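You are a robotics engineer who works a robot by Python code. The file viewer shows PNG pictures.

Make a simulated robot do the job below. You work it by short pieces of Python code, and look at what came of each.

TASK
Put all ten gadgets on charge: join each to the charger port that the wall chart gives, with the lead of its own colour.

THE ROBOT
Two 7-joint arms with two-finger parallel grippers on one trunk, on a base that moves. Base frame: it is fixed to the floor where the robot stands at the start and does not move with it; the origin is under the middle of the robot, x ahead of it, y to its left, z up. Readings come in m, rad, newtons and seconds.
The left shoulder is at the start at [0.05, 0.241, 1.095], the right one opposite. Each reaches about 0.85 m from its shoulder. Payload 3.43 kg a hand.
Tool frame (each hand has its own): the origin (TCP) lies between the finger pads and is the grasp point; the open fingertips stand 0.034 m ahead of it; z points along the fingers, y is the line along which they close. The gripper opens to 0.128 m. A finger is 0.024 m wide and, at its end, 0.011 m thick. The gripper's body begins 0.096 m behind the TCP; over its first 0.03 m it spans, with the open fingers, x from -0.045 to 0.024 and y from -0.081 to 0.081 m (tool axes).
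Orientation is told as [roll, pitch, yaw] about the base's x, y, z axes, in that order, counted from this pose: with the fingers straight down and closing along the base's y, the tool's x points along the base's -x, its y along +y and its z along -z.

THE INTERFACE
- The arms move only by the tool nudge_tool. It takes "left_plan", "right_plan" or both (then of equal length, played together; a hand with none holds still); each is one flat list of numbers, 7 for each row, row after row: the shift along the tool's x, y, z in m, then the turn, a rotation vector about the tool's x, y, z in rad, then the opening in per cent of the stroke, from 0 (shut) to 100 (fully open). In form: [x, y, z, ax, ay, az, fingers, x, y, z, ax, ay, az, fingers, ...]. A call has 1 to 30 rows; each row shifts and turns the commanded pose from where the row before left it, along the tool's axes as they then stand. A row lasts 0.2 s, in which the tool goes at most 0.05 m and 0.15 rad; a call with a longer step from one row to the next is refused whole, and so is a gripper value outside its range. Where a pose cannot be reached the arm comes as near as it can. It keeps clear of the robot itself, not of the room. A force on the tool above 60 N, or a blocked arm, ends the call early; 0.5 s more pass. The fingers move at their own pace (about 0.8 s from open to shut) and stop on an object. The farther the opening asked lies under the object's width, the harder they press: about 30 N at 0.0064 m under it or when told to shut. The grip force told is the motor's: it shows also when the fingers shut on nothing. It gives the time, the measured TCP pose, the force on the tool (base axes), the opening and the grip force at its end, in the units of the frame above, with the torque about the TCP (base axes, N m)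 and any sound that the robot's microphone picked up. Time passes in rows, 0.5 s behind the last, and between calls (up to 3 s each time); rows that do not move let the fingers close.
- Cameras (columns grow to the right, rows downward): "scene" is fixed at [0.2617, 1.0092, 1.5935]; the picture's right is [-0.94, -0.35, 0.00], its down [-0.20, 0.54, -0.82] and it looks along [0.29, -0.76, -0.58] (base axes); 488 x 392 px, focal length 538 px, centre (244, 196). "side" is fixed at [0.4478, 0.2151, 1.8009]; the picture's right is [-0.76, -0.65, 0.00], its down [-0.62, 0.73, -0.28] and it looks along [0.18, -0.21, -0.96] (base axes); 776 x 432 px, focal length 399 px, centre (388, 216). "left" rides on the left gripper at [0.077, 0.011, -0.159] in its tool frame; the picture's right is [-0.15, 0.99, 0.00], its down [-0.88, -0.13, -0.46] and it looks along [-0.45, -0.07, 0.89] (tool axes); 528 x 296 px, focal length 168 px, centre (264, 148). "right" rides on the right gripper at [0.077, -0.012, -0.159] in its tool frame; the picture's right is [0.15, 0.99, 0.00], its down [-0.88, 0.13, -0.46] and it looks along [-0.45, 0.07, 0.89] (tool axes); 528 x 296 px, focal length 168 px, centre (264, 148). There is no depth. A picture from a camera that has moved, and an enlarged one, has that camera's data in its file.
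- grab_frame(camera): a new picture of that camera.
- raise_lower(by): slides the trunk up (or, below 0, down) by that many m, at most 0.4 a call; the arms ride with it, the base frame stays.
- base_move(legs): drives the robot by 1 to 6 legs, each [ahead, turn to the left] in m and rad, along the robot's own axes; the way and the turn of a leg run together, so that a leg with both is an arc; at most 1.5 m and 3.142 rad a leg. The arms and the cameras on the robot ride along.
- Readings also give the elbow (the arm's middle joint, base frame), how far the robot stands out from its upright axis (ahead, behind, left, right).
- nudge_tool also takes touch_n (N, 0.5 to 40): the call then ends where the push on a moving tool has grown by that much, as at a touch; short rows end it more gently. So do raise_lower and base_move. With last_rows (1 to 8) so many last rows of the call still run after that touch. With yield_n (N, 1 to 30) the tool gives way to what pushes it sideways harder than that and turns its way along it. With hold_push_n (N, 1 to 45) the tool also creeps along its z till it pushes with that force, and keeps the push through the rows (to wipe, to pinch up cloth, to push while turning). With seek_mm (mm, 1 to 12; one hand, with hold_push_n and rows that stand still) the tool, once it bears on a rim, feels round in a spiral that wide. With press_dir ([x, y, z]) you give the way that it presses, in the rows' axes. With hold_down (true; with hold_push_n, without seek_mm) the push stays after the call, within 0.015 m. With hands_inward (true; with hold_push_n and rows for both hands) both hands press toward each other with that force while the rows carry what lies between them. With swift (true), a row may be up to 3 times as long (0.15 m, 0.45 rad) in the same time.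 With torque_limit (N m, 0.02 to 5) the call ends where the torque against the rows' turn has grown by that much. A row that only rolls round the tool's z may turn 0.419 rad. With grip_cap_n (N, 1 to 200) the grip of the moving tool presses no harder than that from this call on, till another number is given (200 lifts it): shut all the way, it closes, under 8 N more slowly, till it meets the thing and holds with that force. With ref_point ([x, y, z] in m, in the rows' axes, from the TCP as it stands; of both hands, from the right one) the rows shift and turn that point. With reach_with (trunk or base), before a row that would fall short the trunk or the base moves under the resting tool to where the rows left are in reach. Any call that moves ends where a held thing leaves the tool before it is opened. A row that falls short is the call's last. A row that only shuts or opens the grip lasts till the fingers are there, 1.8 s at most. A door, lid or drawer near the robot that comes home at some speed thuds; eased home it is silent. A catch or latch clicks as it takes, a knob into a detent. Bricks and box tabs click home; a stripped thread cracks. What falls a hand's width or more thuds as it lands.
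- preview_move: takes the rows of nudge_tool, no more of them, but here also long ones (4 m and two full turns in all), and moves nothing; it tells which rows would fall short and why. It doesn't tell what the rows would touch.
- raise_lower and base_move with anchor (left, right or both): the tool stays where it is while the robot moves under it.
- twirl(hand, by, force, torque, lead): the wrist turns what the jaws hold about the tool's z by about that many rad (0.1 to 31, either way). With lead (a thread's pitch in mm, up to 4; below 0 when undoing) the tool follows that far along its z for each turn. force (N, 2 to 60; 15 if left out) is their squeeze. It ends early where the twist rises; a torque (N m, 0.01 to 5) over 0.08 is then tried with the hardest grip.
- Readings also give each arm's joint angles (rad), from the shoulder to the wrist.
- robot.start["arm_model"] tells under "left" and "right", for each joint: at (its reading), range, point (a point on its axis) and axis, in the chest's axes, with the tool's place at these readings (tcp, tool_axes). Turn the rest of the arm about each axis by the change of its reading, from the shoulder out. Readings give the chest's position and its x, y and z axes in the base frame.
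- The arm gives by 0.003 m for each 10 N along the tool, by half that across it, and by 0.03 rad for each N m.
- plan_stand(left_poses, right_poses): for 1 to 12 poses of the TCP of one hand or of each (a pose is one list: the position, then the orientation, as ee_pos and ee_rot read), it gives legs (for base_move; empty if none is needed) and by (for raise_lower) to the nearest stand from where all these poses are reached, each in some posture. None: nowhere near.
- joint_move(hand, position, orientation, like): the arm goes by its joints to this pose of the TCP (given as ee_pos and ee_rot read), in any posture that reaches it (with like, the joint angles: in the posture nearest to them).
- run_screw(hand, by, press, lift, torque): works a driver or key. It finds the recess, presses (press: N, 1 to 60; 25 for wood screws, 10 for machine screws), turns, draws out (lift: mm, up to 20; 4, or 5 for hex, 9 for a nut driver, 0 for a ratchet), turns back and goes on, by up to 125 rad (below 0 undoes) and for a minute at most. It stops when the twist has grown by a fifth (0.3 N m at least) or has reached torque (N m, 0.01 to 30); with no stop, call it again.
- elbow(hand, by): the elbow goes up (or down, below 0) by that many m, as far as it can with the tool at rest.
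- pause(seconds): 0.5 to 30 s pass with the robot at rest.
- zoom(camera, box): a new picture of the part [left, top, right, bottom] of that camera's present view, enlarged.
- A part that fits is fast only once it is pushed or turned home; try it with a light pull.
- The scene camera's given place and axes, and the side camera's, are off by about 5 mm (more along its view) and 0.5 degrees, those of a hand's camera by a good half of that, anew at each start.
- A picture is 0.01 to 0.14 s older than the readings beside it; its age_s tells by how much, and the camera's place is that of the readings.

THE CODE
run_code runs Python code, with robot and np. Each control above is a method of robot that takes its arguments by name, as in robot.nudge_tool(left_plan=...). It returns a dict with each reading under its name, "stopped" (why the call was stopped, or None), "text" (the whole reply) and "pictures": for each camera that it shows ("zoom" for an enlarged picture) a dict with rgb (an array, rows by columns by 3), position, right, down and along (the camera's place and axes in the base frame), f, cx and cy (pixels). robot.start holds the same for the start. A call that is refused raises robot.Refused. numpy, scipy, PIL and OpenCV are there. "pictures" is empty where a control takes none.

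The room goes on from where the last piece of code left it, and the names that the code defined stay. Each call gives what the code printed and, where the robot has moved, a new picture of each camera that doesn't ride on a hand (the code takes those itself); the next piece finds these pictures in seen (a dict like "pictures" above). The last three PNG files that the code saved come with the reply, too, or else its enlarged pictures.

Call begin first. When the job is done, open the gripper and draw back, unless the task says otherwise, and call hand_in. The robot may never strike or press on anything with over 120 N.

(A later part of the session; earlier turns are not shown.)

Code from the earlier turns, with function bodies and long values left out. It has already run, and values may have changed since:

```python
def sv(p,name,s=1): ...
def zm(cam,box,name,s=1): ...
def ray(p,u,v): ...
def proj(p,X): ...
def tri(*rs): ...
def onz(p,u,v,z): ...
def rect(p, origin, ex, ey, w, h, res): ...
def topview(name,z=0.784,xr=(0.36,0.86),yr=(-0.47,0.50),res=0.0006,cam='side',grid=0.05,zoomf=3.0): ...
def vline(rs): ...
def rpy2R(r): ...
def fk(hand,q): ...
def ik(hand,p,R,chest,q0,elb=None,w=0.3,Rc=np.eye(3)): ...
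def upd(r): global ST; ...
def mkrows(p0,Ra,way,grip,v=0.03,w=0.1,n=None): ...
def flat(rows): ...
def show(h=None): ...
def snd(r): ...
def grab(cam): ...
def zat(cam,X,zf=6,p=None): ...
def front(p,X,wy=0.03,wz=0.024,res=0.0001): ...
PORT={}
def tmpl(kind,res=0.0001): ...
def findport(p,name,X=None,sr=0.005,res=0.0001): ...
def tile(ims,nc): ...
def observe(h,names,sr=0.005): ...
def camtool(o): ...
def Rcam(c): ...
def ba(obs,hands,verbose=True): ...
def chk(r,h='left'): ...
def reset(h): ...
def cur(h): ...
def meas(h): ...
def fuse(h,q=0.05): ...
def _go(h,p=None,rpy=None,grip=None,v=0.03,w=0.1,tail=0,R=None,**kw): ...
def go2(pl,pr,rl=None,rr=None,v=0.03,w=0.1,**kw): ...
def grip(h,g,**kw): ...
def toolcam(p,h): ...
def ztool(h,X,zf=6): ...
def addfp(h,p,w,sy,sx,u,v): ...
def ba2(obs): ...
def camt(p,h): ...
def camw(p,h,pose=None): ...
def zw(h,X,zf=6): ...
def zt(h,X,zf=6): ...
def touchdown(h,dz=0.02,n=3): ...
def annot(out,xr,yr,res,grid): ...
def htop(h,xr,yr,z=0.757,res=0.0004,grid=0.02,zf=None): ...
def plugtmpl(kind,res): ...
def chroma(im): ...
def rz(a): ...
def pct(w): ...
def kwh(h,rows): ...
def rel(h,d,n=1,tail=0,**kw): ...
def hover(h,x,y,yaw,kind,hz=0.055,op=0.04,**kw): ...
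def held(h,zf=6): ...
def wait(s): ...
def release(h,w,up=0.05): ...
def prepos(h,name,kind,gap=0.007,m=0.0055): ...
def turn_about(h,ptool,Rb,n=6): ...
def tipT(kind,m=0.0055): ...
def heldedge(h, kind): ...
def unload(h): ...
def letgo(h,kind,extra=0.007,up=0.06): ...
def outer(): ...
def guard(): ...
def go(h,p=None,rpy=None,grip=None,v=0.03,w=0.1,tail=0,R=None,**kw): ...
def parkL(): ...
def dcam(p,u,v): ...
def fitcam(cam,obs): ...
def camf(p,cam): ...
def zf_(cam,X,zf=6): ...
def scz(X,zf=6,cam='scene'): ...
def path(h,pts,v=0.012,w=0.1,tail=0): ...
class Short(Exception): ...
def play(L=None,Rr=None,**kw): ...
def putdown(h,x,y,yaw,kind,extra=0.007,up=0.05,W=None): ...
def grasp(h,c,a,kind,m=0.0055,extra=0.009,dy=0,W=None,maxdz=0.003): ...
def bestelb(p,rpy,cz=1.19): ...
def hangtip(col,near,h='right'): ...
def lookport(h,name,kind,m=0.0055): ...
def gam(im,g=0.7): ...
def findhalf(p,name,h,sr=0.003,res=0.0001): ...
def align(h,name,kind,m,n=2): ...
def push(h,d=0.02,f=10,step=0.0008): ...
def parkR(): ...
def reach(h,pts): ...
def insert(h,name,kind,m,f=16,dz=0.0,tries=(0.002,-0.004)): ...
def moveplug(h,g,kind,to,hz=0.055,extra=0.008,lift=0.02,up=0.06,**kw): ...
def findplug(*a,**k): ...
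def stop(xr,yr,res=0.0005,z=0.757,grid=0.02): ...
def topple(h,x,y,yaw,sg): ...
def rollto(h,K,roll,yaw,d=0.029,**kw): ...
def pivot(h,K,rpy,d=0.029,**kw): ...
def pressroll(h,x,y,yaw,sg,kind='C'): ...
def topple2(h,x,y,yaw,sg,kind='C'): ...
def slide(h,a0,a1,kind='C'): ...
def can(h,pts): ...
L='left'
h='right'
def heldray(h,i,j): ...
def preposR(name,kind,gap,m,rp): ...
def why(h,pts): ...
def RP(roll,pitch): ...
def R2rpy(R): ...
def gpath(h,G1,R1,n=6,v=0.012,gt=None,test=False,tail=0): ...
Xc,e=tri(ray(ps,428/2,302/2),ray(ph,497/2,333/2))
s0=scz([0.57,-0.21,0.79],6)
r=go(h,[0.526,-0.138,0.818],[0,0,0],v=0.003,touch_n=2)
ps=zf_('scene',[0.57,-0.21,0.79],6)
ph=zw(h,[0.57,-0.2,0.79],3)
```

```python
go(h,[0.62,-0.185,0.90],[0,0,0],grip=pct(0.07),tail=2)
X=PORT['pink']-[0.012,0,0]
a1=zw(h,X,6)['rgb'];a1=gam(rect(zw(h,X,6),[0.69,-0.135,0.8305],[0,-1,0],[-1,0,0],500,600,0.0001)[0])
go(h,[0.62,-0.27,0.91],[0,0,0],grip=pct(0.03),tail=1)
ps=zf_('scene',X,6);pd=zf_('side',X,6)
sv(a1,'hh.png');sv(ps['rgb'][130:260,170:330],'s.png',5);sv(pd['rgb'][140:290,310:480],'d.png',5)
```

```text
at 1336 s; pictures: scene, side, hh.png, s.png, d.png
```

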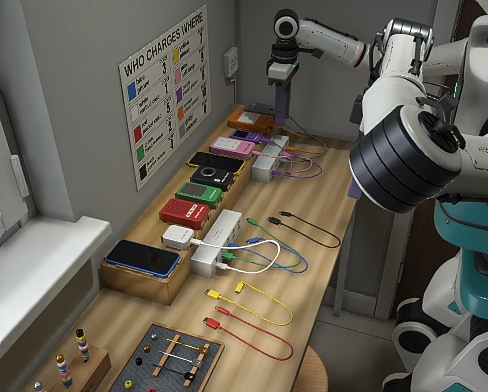

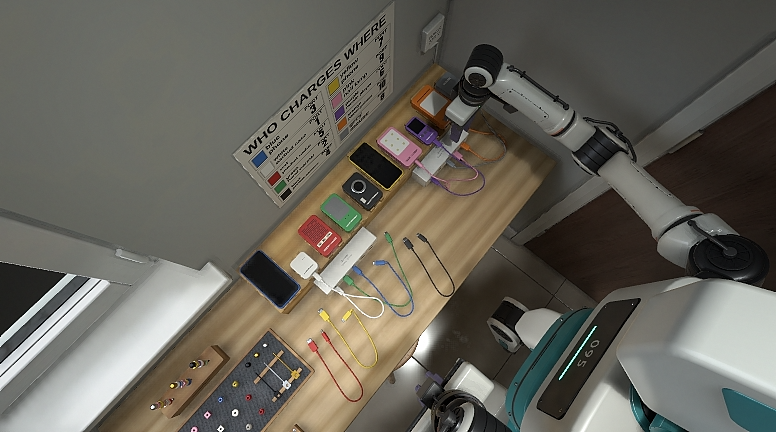

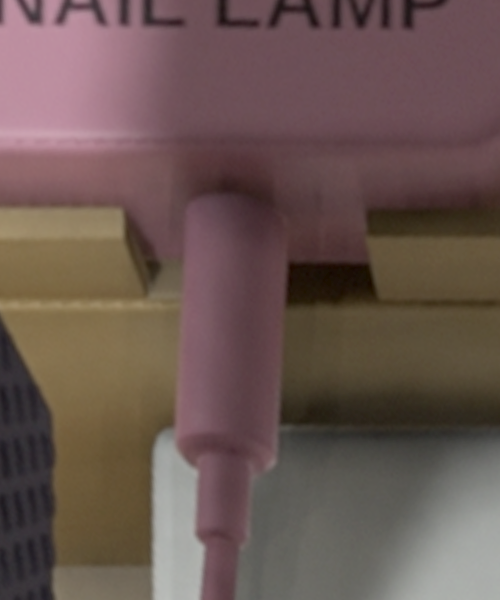

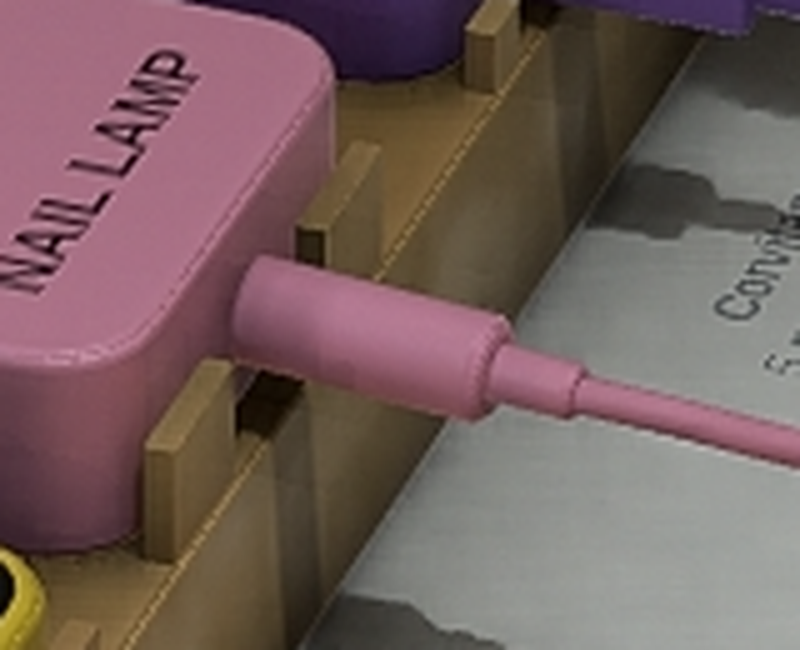

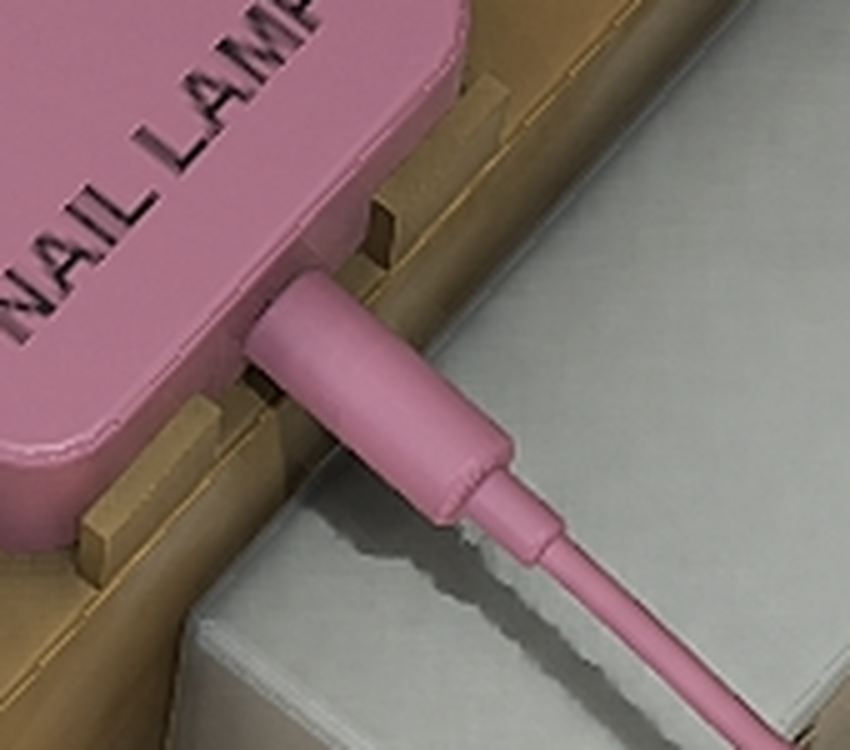

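```python
parkR()
go(L,[0.50,0.30,0.93],[0,0,0],grip=pct(0.04))
go(L,[0.58,0.295,0.88],[0,0,-0.08])
c,a,v=hover(L,0.591,0.291,-0.08,'A')
sv(v,'v.png',1.5);sv(gam(htop(L,[0.44,0.68],[0.17,0.41],res=0.0004)),'top.png');show(L)
```

```text
plug [0.6029 0.2894] -0.13 1.27
left p [0.5921 0.2914 0.8392] r [ 0.002  0.002 -0.078] F [0.7, -0.1, 0.0] T [0.02, -0.01, 0.0] w 0.0405 gf 0.0 elb [0.3726 0.4675 1.1836] q [ 1.6   0.64 -1.97  1.39  1.66 -1.2   0.66]
at 1342 s; pictures: scene, side, v.png, top.png
```

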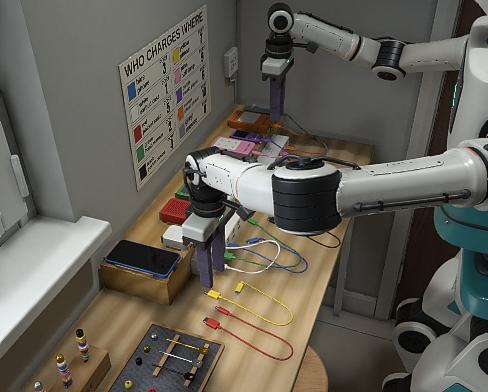

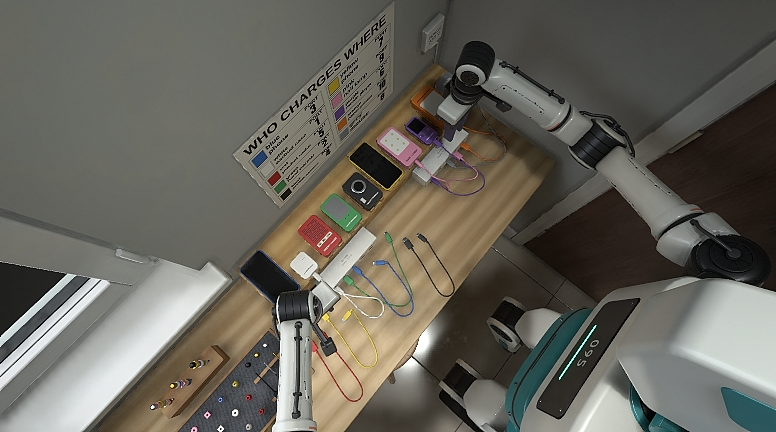

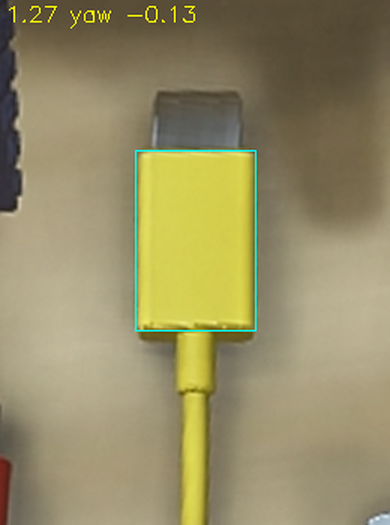

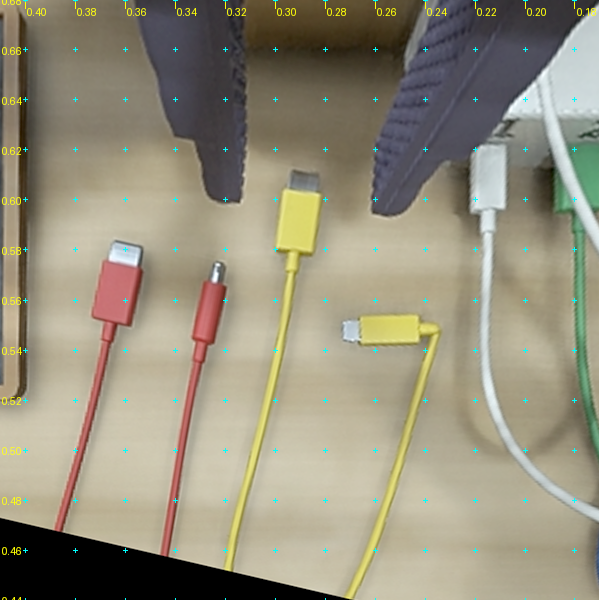

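```python
assert grasp(L,c,a,'A')
rel(L,[0,0,0.04],4)
pts=[([0.60,0.285,0.92],[0,0,0]),([0.625,0.28,1.03],[0,-0.15,0]),([0.64,0.285,1.15],[0,-0.35,0])]
assert reach(L,pts)
path(L,pts,v=0.012,tail=8)
sv(scz([0.56,0.28,0.85],3),'s.png',1.5);sv(gam(held(L)),'v.png');show(L)
```

```text
grasp: touch dz -0.0019 width 0.0148 force 29.3 [0.6, 0.3, -0.2]
every row is in reach
left p [0.6419 0.286  1.1502] r [-0.001 -0.347 -0.001] F [-0.4, -1.3, 0.4] T [0.01, 0.0, -0.02] w 0.0148 gf 30.3 elb [0.3329 0.4741 1.3069] q [ 2.09  0.68 -1.76  1.43  1.71 -1.5   0.74]
at 1358 s; pictures: scene, side, s.png, v.png
```

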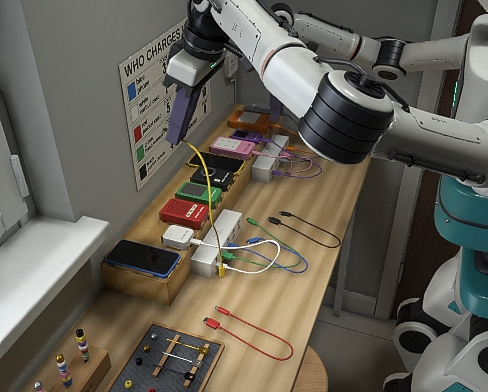

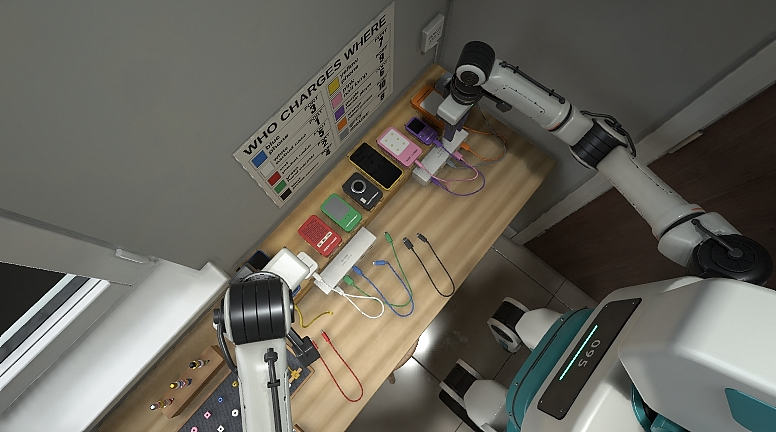

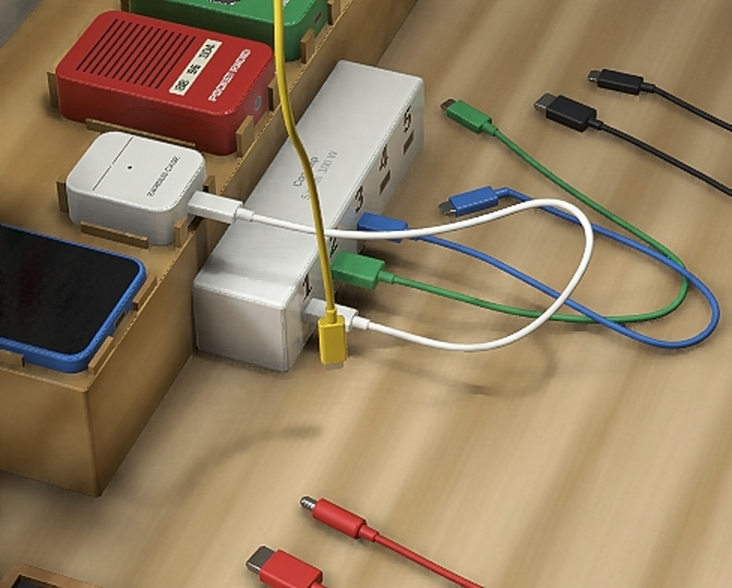

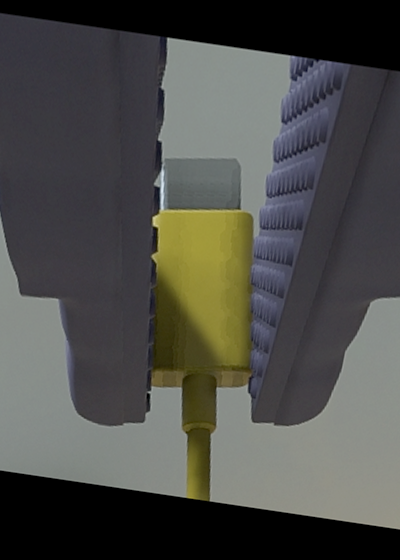

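```python
pr=[0,-0.45,0]
for p_,r_ in[([0.68,-0.085,1.11],pr),([0.655,-0.085,1.11],pr),([0.68,-0.085,1.11],[-0.25,-0.45,0]),([0.68,-0.085,1.11],[0,-0.6,0]),([0.59,-0.07,1.06],pr)]:
    print(p_,r_,can(L,[([0.62,0.1,1.22],pr),(p_,r_)]))
pts=[([0.62,0.27,1.25],pr),([0.60,0.10,1.25],pr),([0.63,-0.03,1.21],pr),([0.655,-0.06,1.16],pr)]
assert reach(L,pts)
go(h,[0.63,-0.31,0.925],[0,0,0])
path(L,pts,v=0.015,tail=8);wait(3)
ps,pd=hangtip('yellow',[0.60,-0.07,0.81]);sv(ps,'s.png',1.5);sv(pd,'d.png',1.3);show(L)
```

```text
[0.68, -0.085, 1.11] [0, -0.45, 0] False
[0.655, -0.085, 1.11] [0, -0.45, 0] False
[0.68, -0.085, 1.11] [-0.25, -0.45, 0] True
[0.68, -0.085, 1.11] [0, -0.6, 0] False
[0.59, -0.07, 1.06] [0, -0.45, 0] True
left hand would fall short: row 4 (row 4: the arm would meet the robot's body; short by 0.036 m and 0.0 rad; no clear posture reaches the last pose from here; it does with the base 0.1 m ahead and 0.0 to the left; it does with the tool turned by [-0.244, 0.0, 
Traceback (most recent call last):
  File "code164", line 5, in <module>
    assert reach(L,pts)
           ~~~~~^^^^^^^
AssertionError
at 1358 s; pictures: scene, side
```

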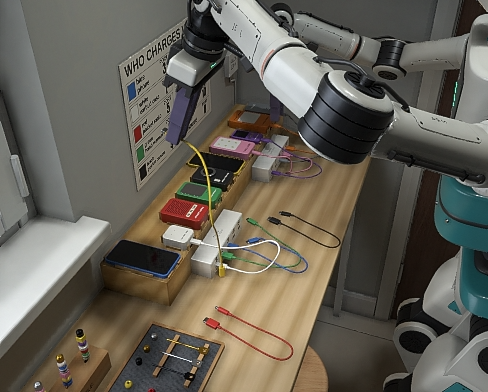

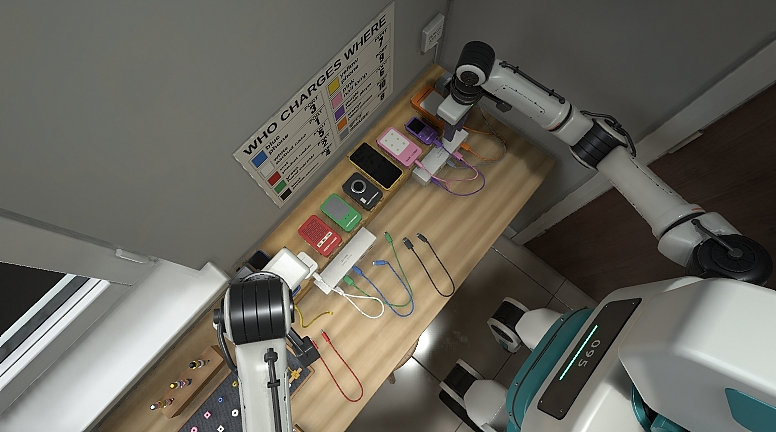

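```python
pr2=[-0.28,-0.45,0]
pts=[([0.62,0.27,1.25],pr),([0.60,0.10,1.25],[-0.1,-0.45,0]),([0.63,-0.03,1.21],pr2),([0.66,-0.07,1.16],pr2)]
go(h,[0.63,-0.31,0.925],[0,0,0])
assert reach(L,pts)
path(L,pts,v=0.015,tail=8);wait(3)
ps,pd=hangtip('yellow',[0.60,-0.07,0.81]);sv(ps,'s.png',1.5);sv(pd,'d.png',1.3);show(L)
```

```text
every row is in reach
left p [ 0.6598 -0.0693  1.1596] r [-0.288 -0.451 -0.002] F [-0.5, -0.6, -1.1] T [-0.02, 0.01, -0.01] w 0.0148 gf 30.2 elb [0.3879 0.2385 1.3076] q [ 2.   -0.12 -1.66  0.87  1.78 -1.25  0.96]
at 1372 s; pictures: scene, side, s.png, d.png
```

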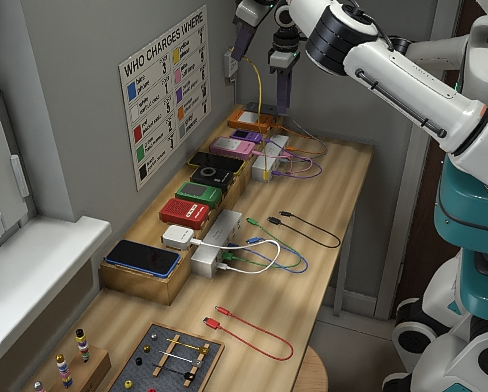

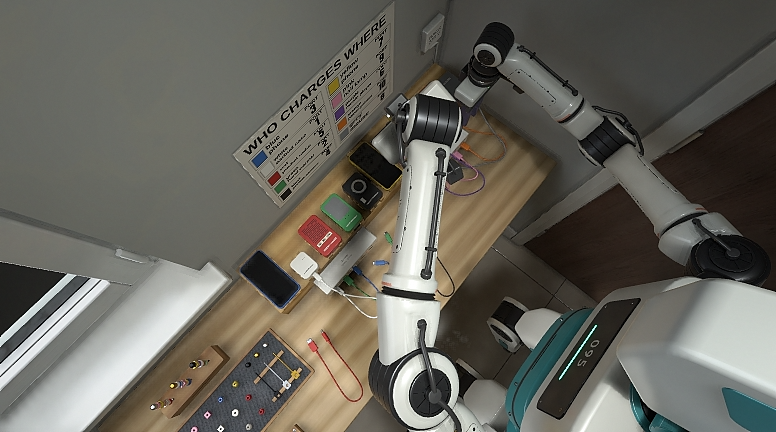

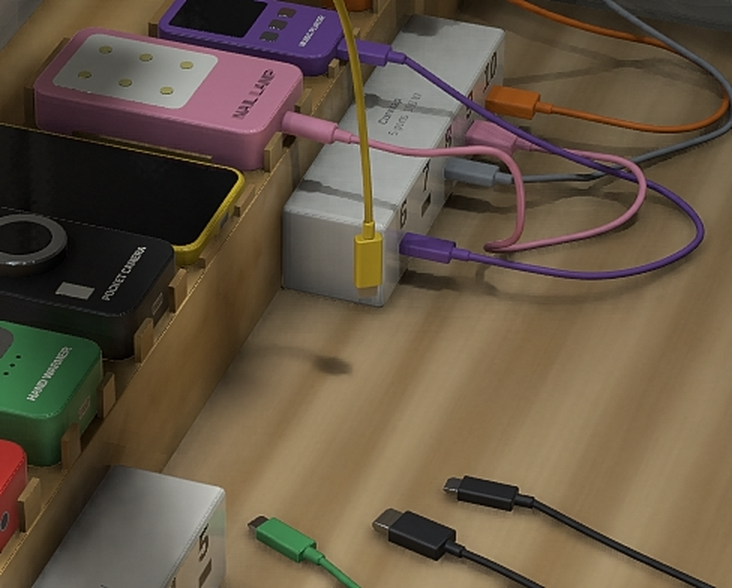

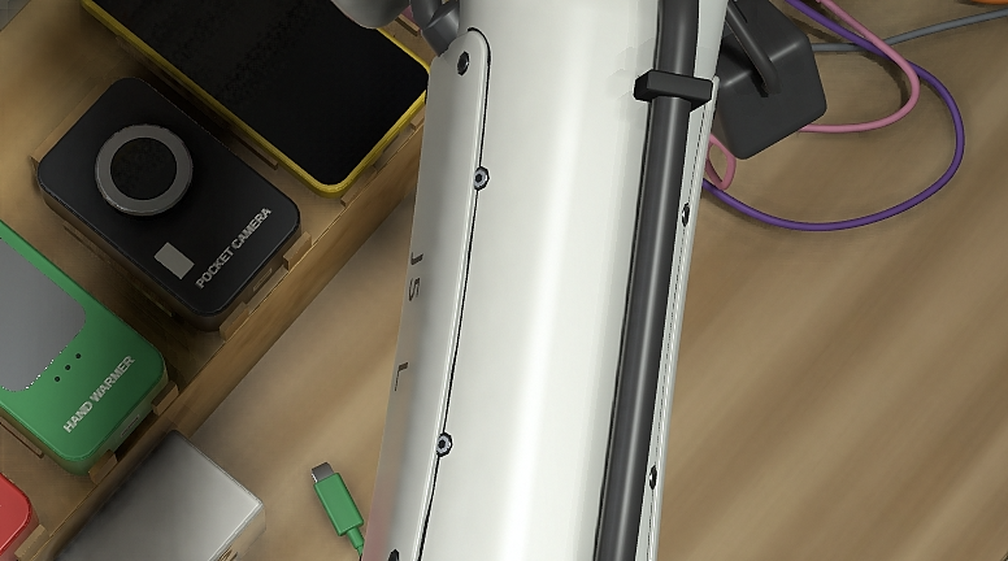

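```python
o,d=ray(ps,369/1.5,296/1.5);Xg=o+d*(0.80-o[2])/d[2];print(Xg)
ph=zw(h,Xg,5);sv(gam(ph['rgb']),'hh.png',2);print(proj(ph,Xg)*2)
```

```text
[ 0.6026 -0.0827  0.8   ]
[528.1977 296.0932]
at 1372 s; pictures: hh.png
```

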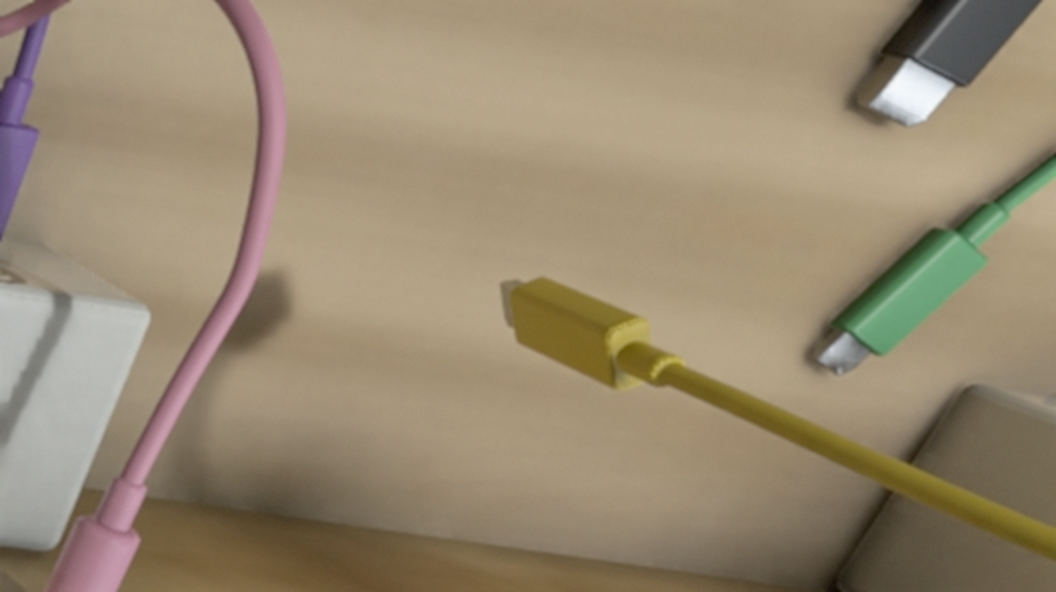

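```python
X,e=tri(ray(ps,369/1.5,296/1.5),ray(ph,507/2,303/2));print(X,e);off=X-cur(L)[0];print(off)
def onz(p,u,v,z):
    o,d=ray(p,u,v);return o+d*(z-o[2])/d[2]
a_=onz(ph,512/2,292/2,X[2]+0.006);b_=onz(ph,518/2,341/2,X[2]+0.006);print(a_-b_,np.linalg.norm(a_-b_),np.arctan2((b_-a_)[1],(b_-a_)[0]))
for yw in(-0.9,-0.6,0.6,0.9):
    for rl in(-0.28,0,-0.5): print(yw,rl,can(L,[([0.66,-0.07,1.11],[rl,-0.45,yw])]),end=' | ')
```

```text
[ 0.604  -0.0848  0.7986] [0.0006415504557394975, 0.0006415504557394575]
[-0.055  -0.0148 -0.3617]
[-0.008  -0.0053  0.    ] 0.009640170559258974 0.5852349106877665
-0.9 -0.28 True | -0.9 0 True | -0.9 -0.5 False | -0.6 -0.28 True | -0.6 0 True | -0.6 -0.5 True | 0.6 -0.28 False | 0.6 0 False | 0.6 -0.5 True | 0.9 -0.28 False | 0.9 0 False | 0.9 -0.5 True |
at 1372 s; pictures: scene, side
```

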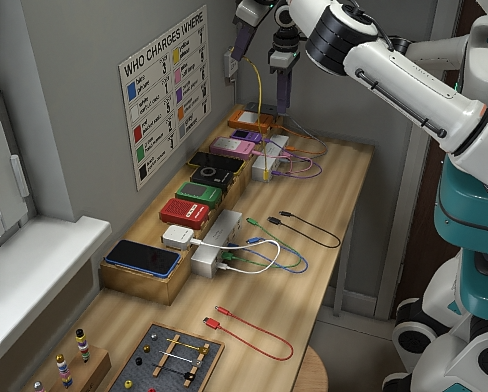

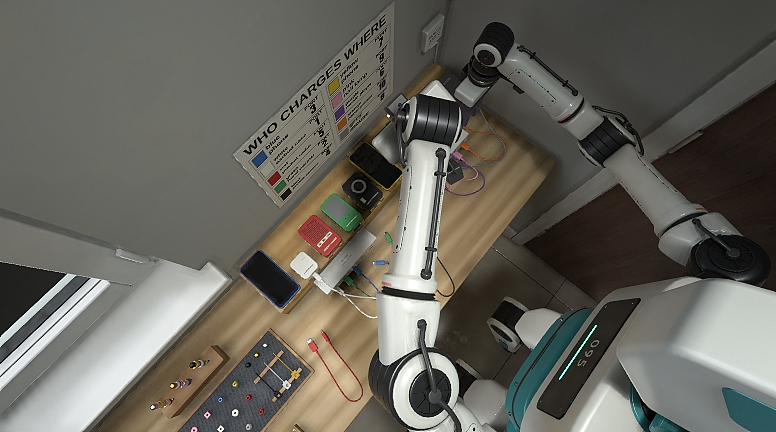

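```python
T=np.array([0.618,-0.108,0.751])-off;print(T)
pts=[(T+[0,0,.002],pr2),(T+[-.028,.028,-.028],pr2),(T+[-.060,.056,-.046],pr2),([0.575,-0.02,1.01],[-0.2,-0.40,0]),([0.54,-0.03,0.93],[-0.1,-0.25,0]),([0.52,-0.055,0.85],[0,-0.08,0]),([0.51,-0.062,0.783],[0,0,0])]
assert reach(L,[(T+[0,0,0.02],pr2)]+pts)
go(L,T+[0,0,0.015],pr2,v=0.01,tail=10)
path(L,pts[:3],v=0.008,tail=1)
s0=scz([0.58,-0.07,0.79],4.5)
path(L,pts[3:5],v=0.012,tail=1)
sv(np.hstack([s0,scz([0.54,-0.07,0.79],4.5)]),'s.png',1.5);show(L)
```

```text
[ 0.673  -0.0932  1.1127]
every row is in reach
left p [ 0.5385 -0.0297  0.9306] r [-0.094 -0.25  -0.002] F [0.7, 0.3, -0.2] T [0.02, 0.03, 0.0] w 0.0148 gf 29.6 elb [0.4137 0.2729 1.2473] q [ 1.8  -0.01 -1.92  1.47  1.59 -1.13  1.48]
at 1382 s; pictures: scene, side, s.png
```

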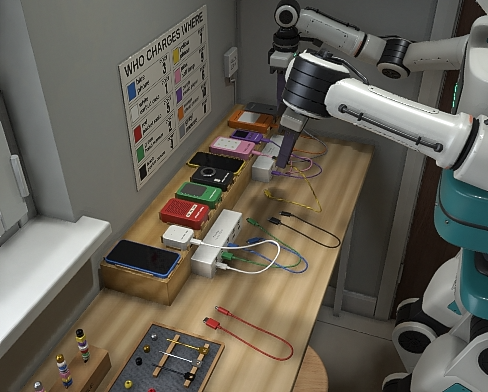

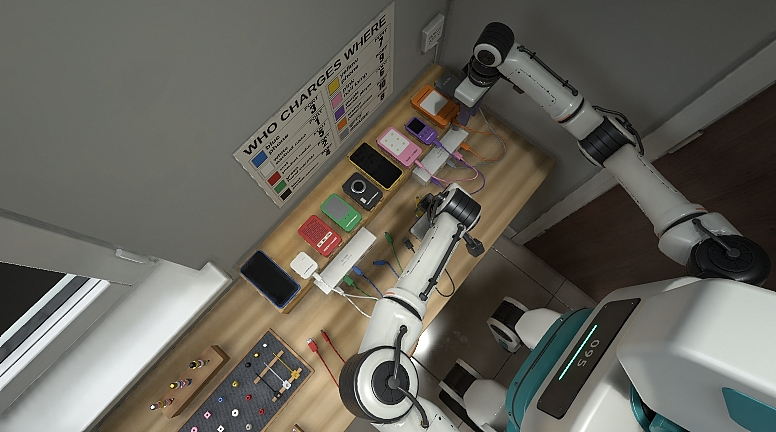

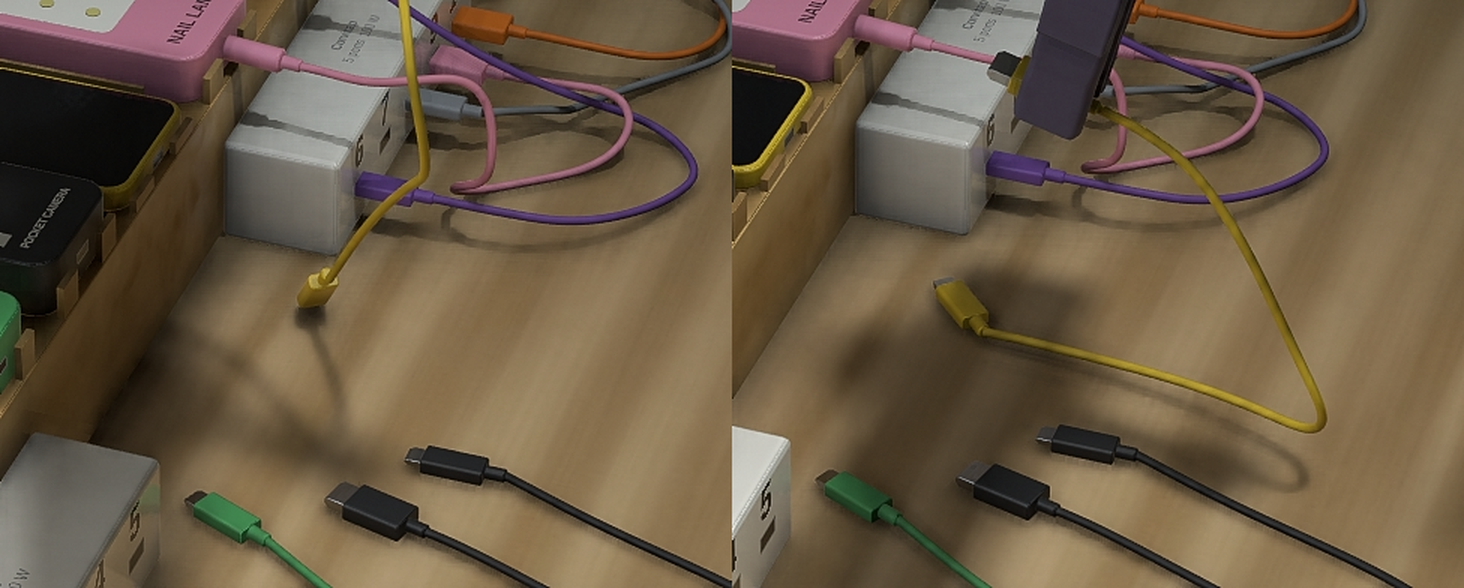

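```python
pts=[([0.49,-0.07,0.88],[0,-0.1,0]),([0.475,-0.084,0.825],[0,0,0])]
assert reach(L,pts+[([0.475,-0.084,0.783],[0,0,0])])
path(L,pts,v=0.01,tail=2)
sv(gam(htop(L,[0.37,0.63],[-0.18,0.06],res=0.0004,z=0.756)),'top.png');sv(scz([0.50,-0.07,0.77],5),'s.png',1.5);show(L)
```

```text
every row is in reach
left p [ 0.4755 -0.0827  0.8246] r [-0.002 -0.005  0.   ] F [-0.1, -0.3, 0.5] T [0.02, -0.02, -0.01] w 0.0148 gf 29.9 elb [0.3983 0.1903 1.163 ] q [ 1.52 -0.28 -1.96  1.11  1.69 -1.21  1.38]
at 1386 s; pictures: scene, side, top.png, s.png
```

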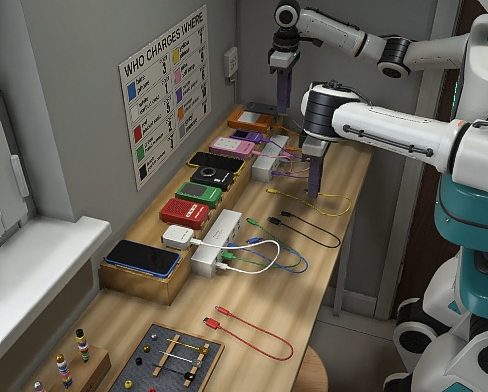

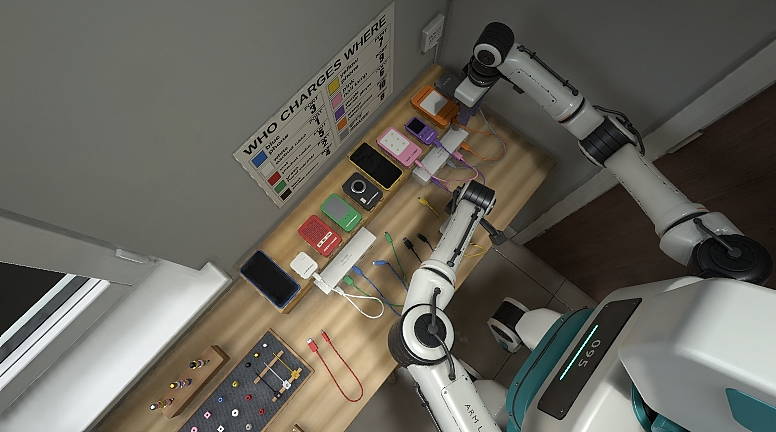

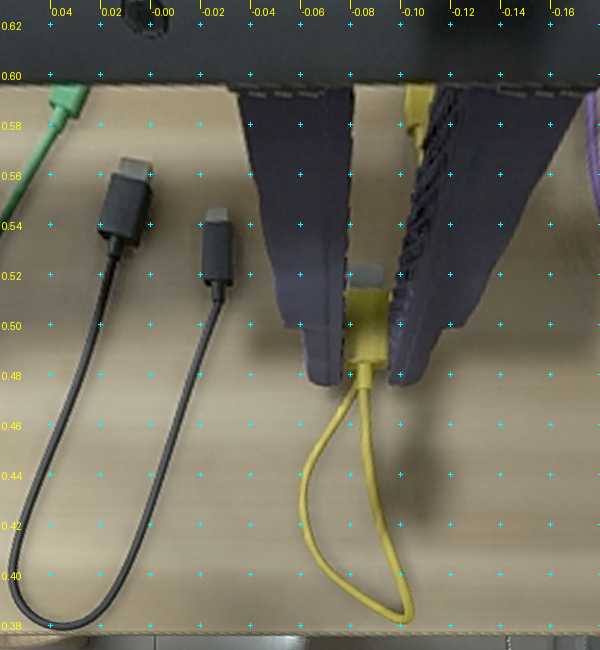

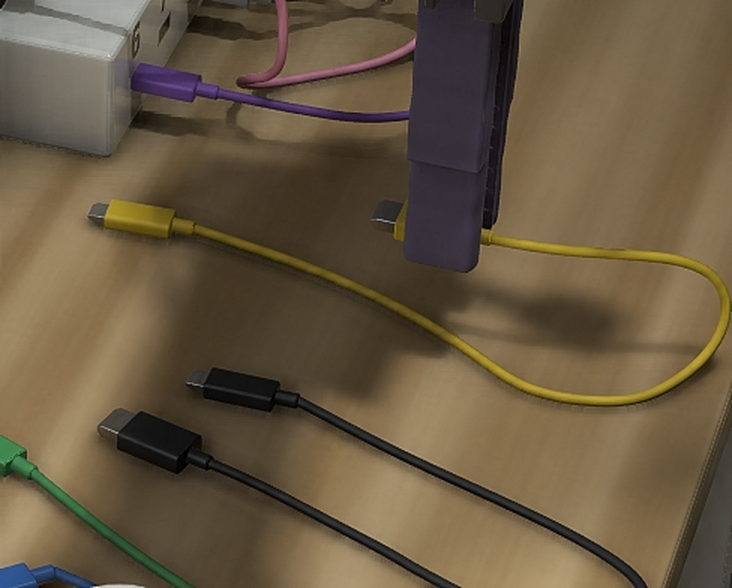

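```python
pts=[([0.50,-0.055,0.82],[0,0,-0.1]),([0.512,-0.058,0.802],[0,0,-0.1])]
assert reach(L,pts+[([0.512,-0.058,0.782],[0,0,-0.1])])
path(L,pts,v=0.006,tail=3)
sv(gam(htop(L,[0.37,0.63],[-0.18,0.06],res=0.0004,z=0.756)),'top.png');sv(scz([0.50,-0.07,0.77],5),'s.png',1.5);show(L)
```

```text
every row is in reach
left p [ 0.5122 -0.0577  0.8029] r [-0.004 -0.003 -0.096] F [0.8, 0.8, -0.1] T [0.0, 0.02, 0.0] w 0.0148 gf 30.2 elb [0.404  0.1986 1.1457] q [ 1.46 -0.25 -1.98  1.    1.69 -1.19  1.15]
at 1388 s; pictures: scene, side, top.png, s.png
```

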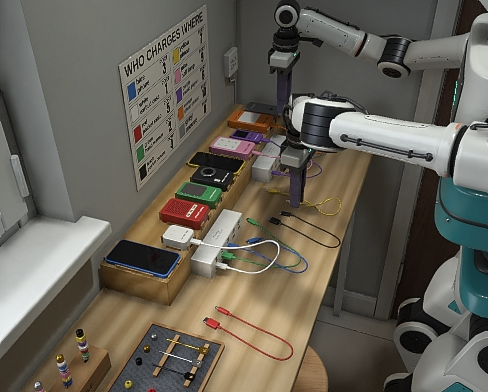

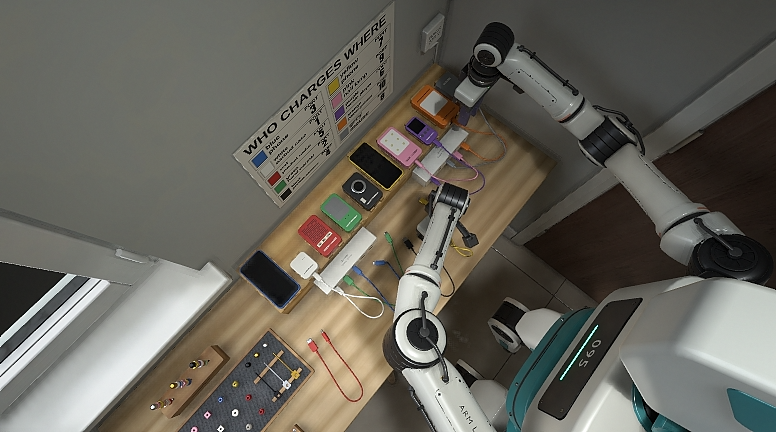

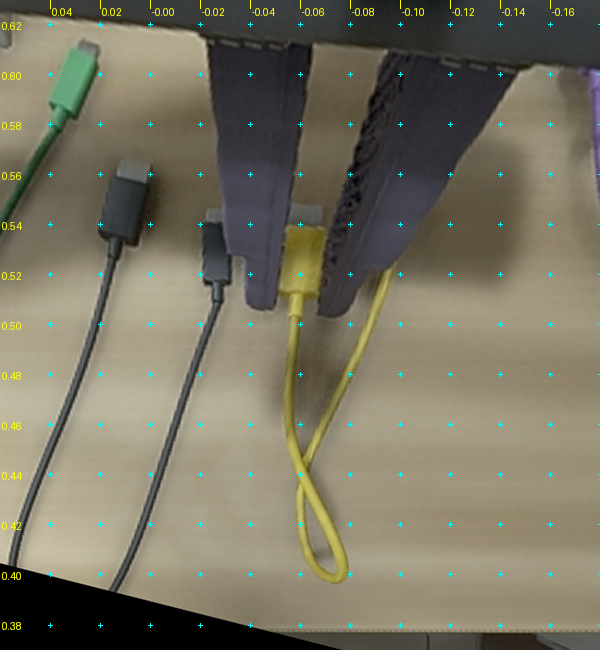

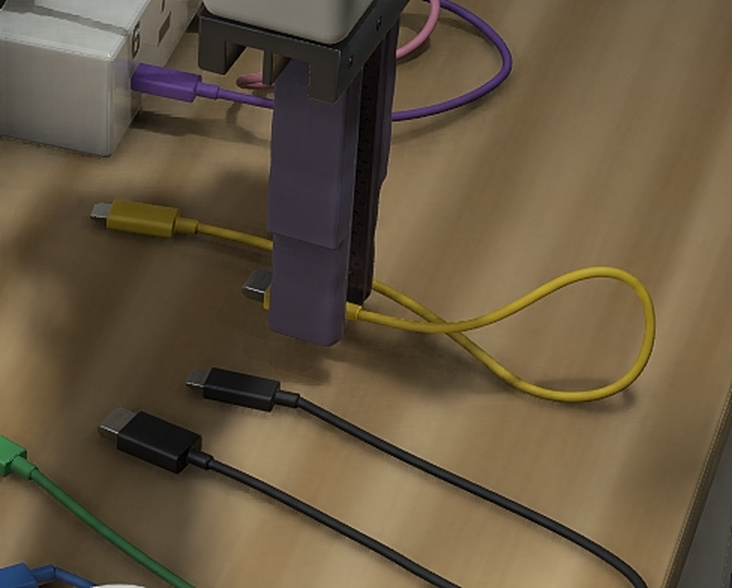

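```python
putdown(L,0.512,-0.058,-0.1,'A',extra=0.007,up=0.06)
go(L,[0.47,0.02,0.93],[0,0,0]);go(L,[0.42,0.22,0.98],[0,0,0]);parkL()
go(h,[0.58,-0.14,0.91],[0,0,0],grip=pct(0.05));go(h,[0.52,-0.06,0.87],[0,0,0],tail=1)
sv(gam(htop(h,[0.40,0.65],[-0.18,0.06],res=0.0004)),'top.png');sv(scz([0.52,-0.07,0.77],5),'s.png',1.5);show(h)
```

```text
putdown dz -0.0016 True
right p [ 0.5198 -0.0603  0.8693] r [-0.005  0.002 -0.001] F [0.0, -0.3, -1.0] T [-0.01, 0.0, 0.02] w 0.0498 gf 0.0 elb [ 0.3603 -0.3073  1.0457] q [ 1.03  0.45 -1.11  1.68  1.1  -1.81  1.06]
at 1408 s; pictures: scene, side, top.png, s.png
```

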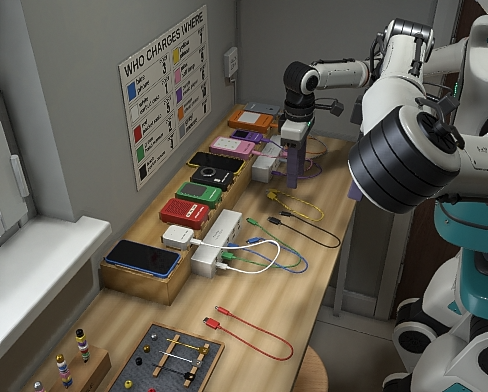

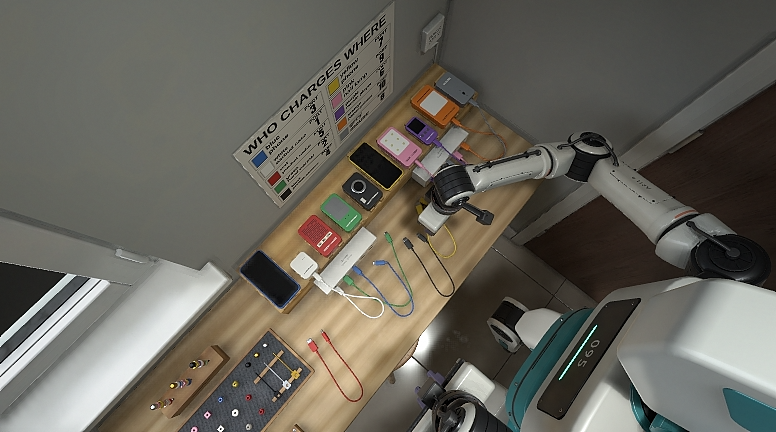

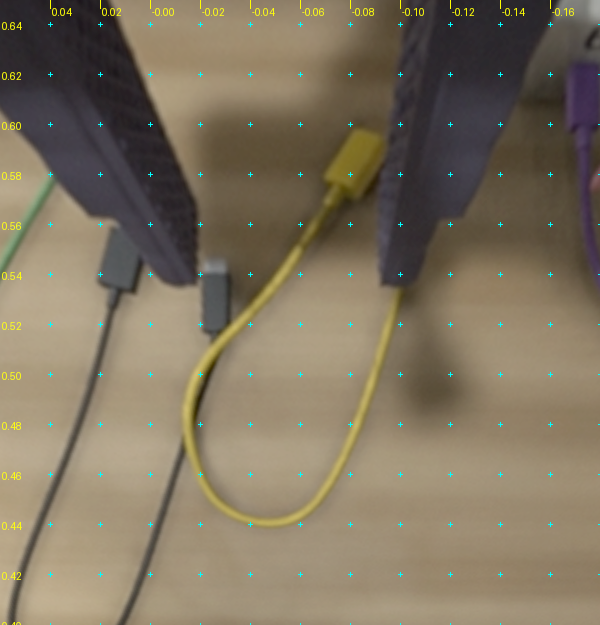

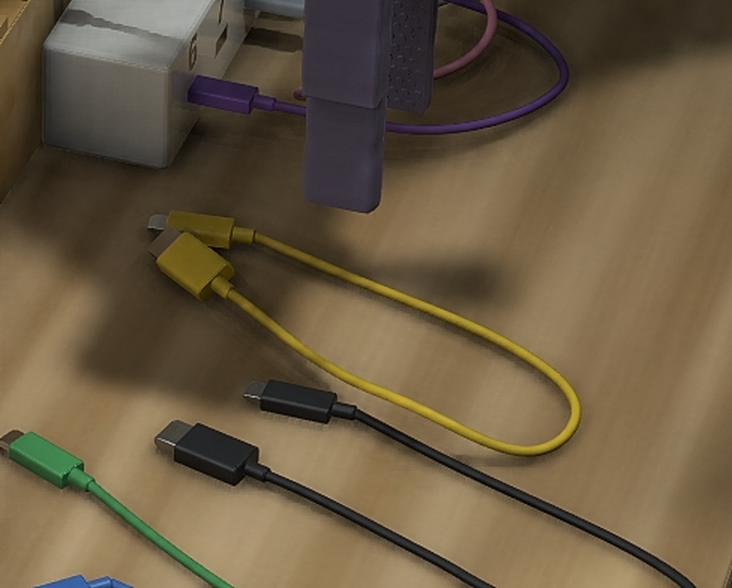

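```python
go(h,[0.578,-0.085,0.845],[0,0,-0.5],grip=pct(0.075),tail=3)
ps=zf_('scene',[0.585,-0.09,0.76],6);ph=zw(h,[0.585,-0.09,0.76],4)
sv(ps,'s.png',2);sv(gam(ph['rgb']),'hh.png',2);sv(gam(htop(h,[0.52,0.64],[-0.15,-0.03],res=0.0002,grid=0.01,z=0.759)),'top.png')
```

```text
at 1410 s; pictures: scene, side, s.png, hh.png, top.png
```

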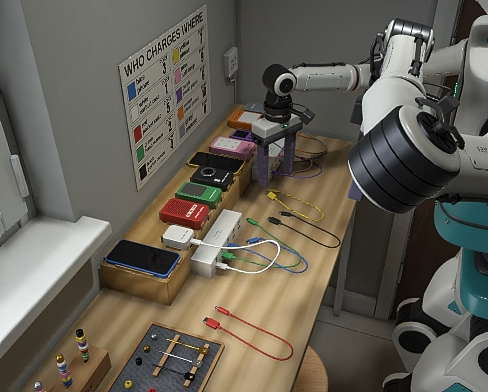

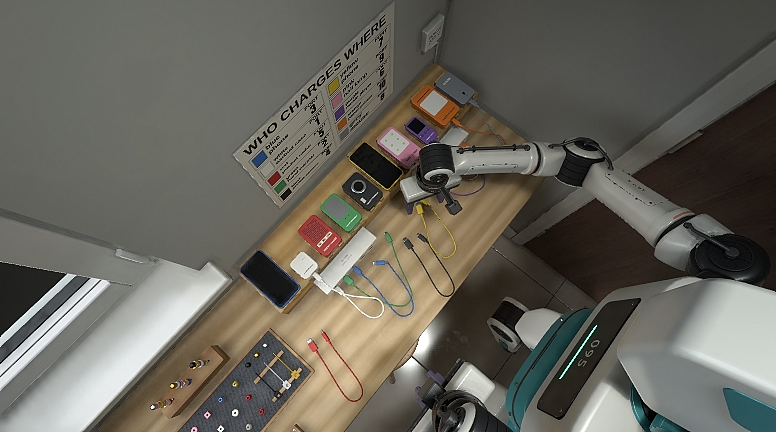

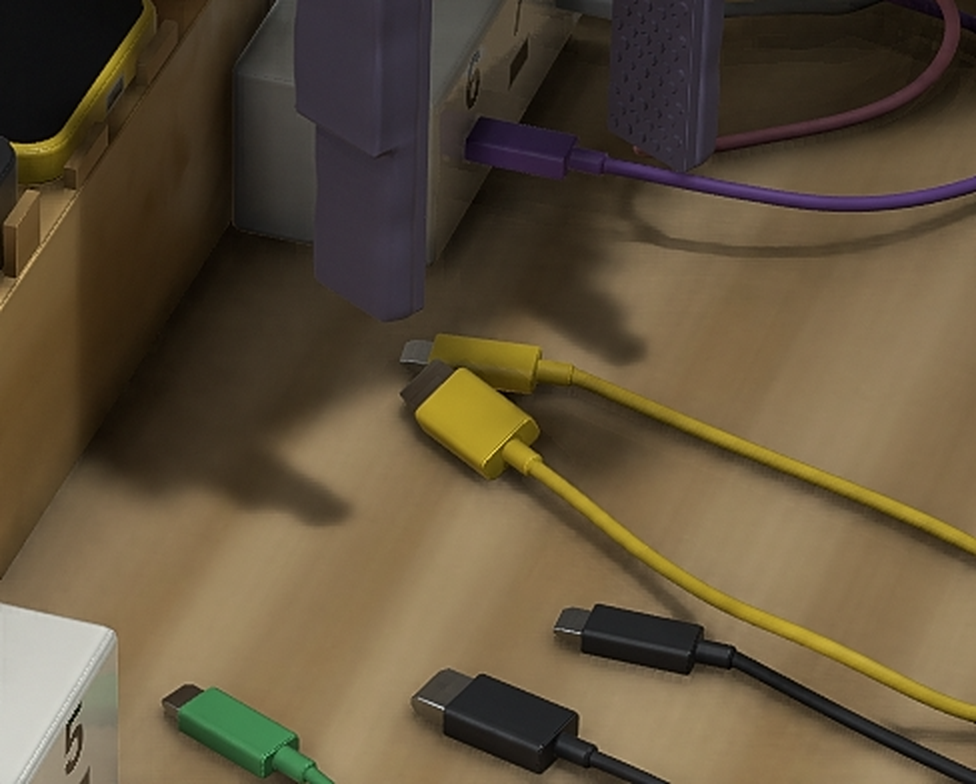

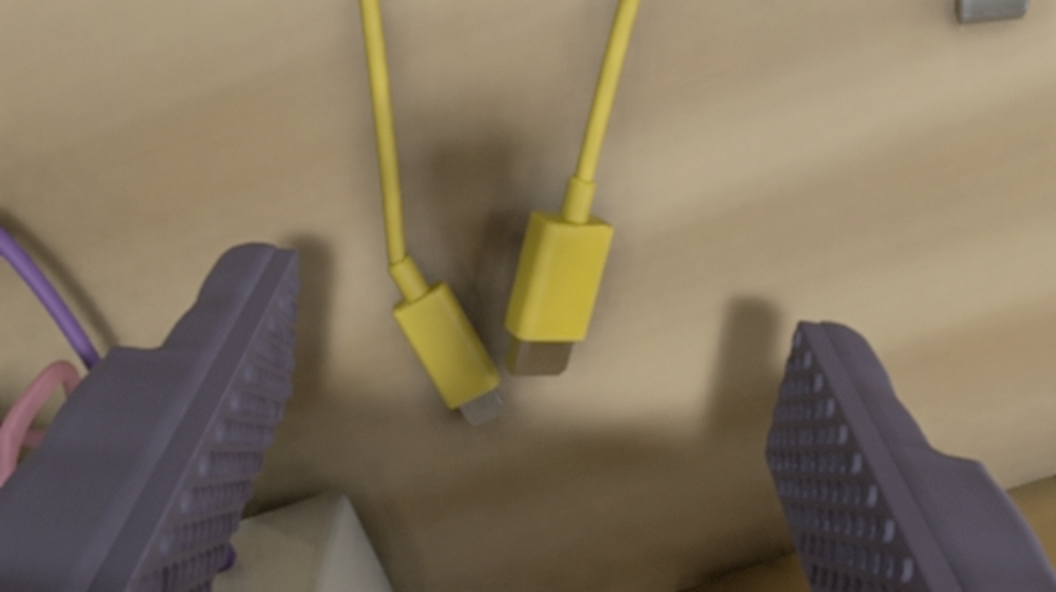

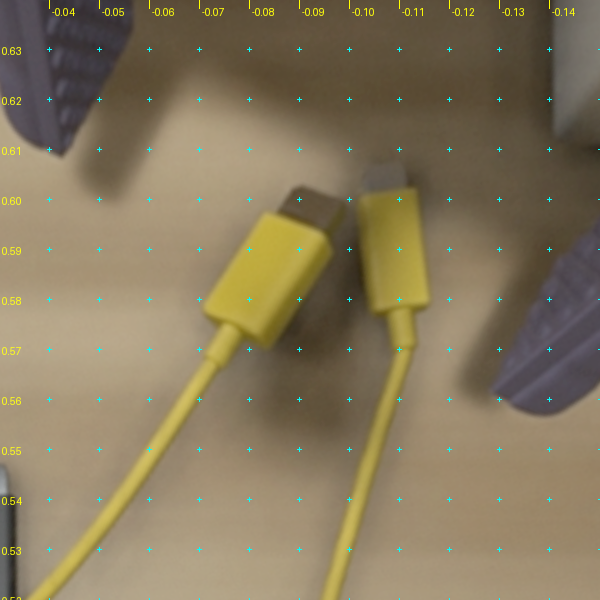

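```python
def face(S_,H_,pa,pb,sa=2,sb=2):
    Q=[]
    for s_,h_ in zip(S_,H_):
        X,e=tri(ray(pa,s_[0]/sa,s_[1]/sa),ray(pb,h_[0]/sb,h_[1]/sb));Q.append(X);print(X,np.round(e,4))
    Q=np.array(Q);ax=(Q[0]+Q[1]-Q[2]-Q[3])/2;sd=(Q[0]+Q[2]-Q[1]-Q[3])/2
    rp=[np.arcsin(sd[2]/np.linalg.norm(sd)),-np.arcsin(ax[2]/np.linalg.norm(ax)),np.arctan2(ax[1],ax[0])]
    print('len',np.linalg.norm(ax),'w',np.linalg.norm(sd),'rpy',np.round(rp,3));return Q,rp
Q,rp=face([(417,408),(462,366),(488,458),(533,419)],[(584,341),(519,340),(612,228),(547,222)],ps,ph)
```

```text
[ 0.5989 -0.0832  0.7567] [0.0002 0.0002]
[ 0.5923 -0.0944  0.7622] [0.0002 0.0002]
[ 0.5787 -0.0706  0.7571] [0. 0.]
[ 0.572  -0.0814  0.7619] [0. 0.]
len 0.023998304543219568 w 0.01380842512870809 rpy [-0.379  0.001 -0.565]
at 1410 s; pictures: none, as the robot has not moved
```

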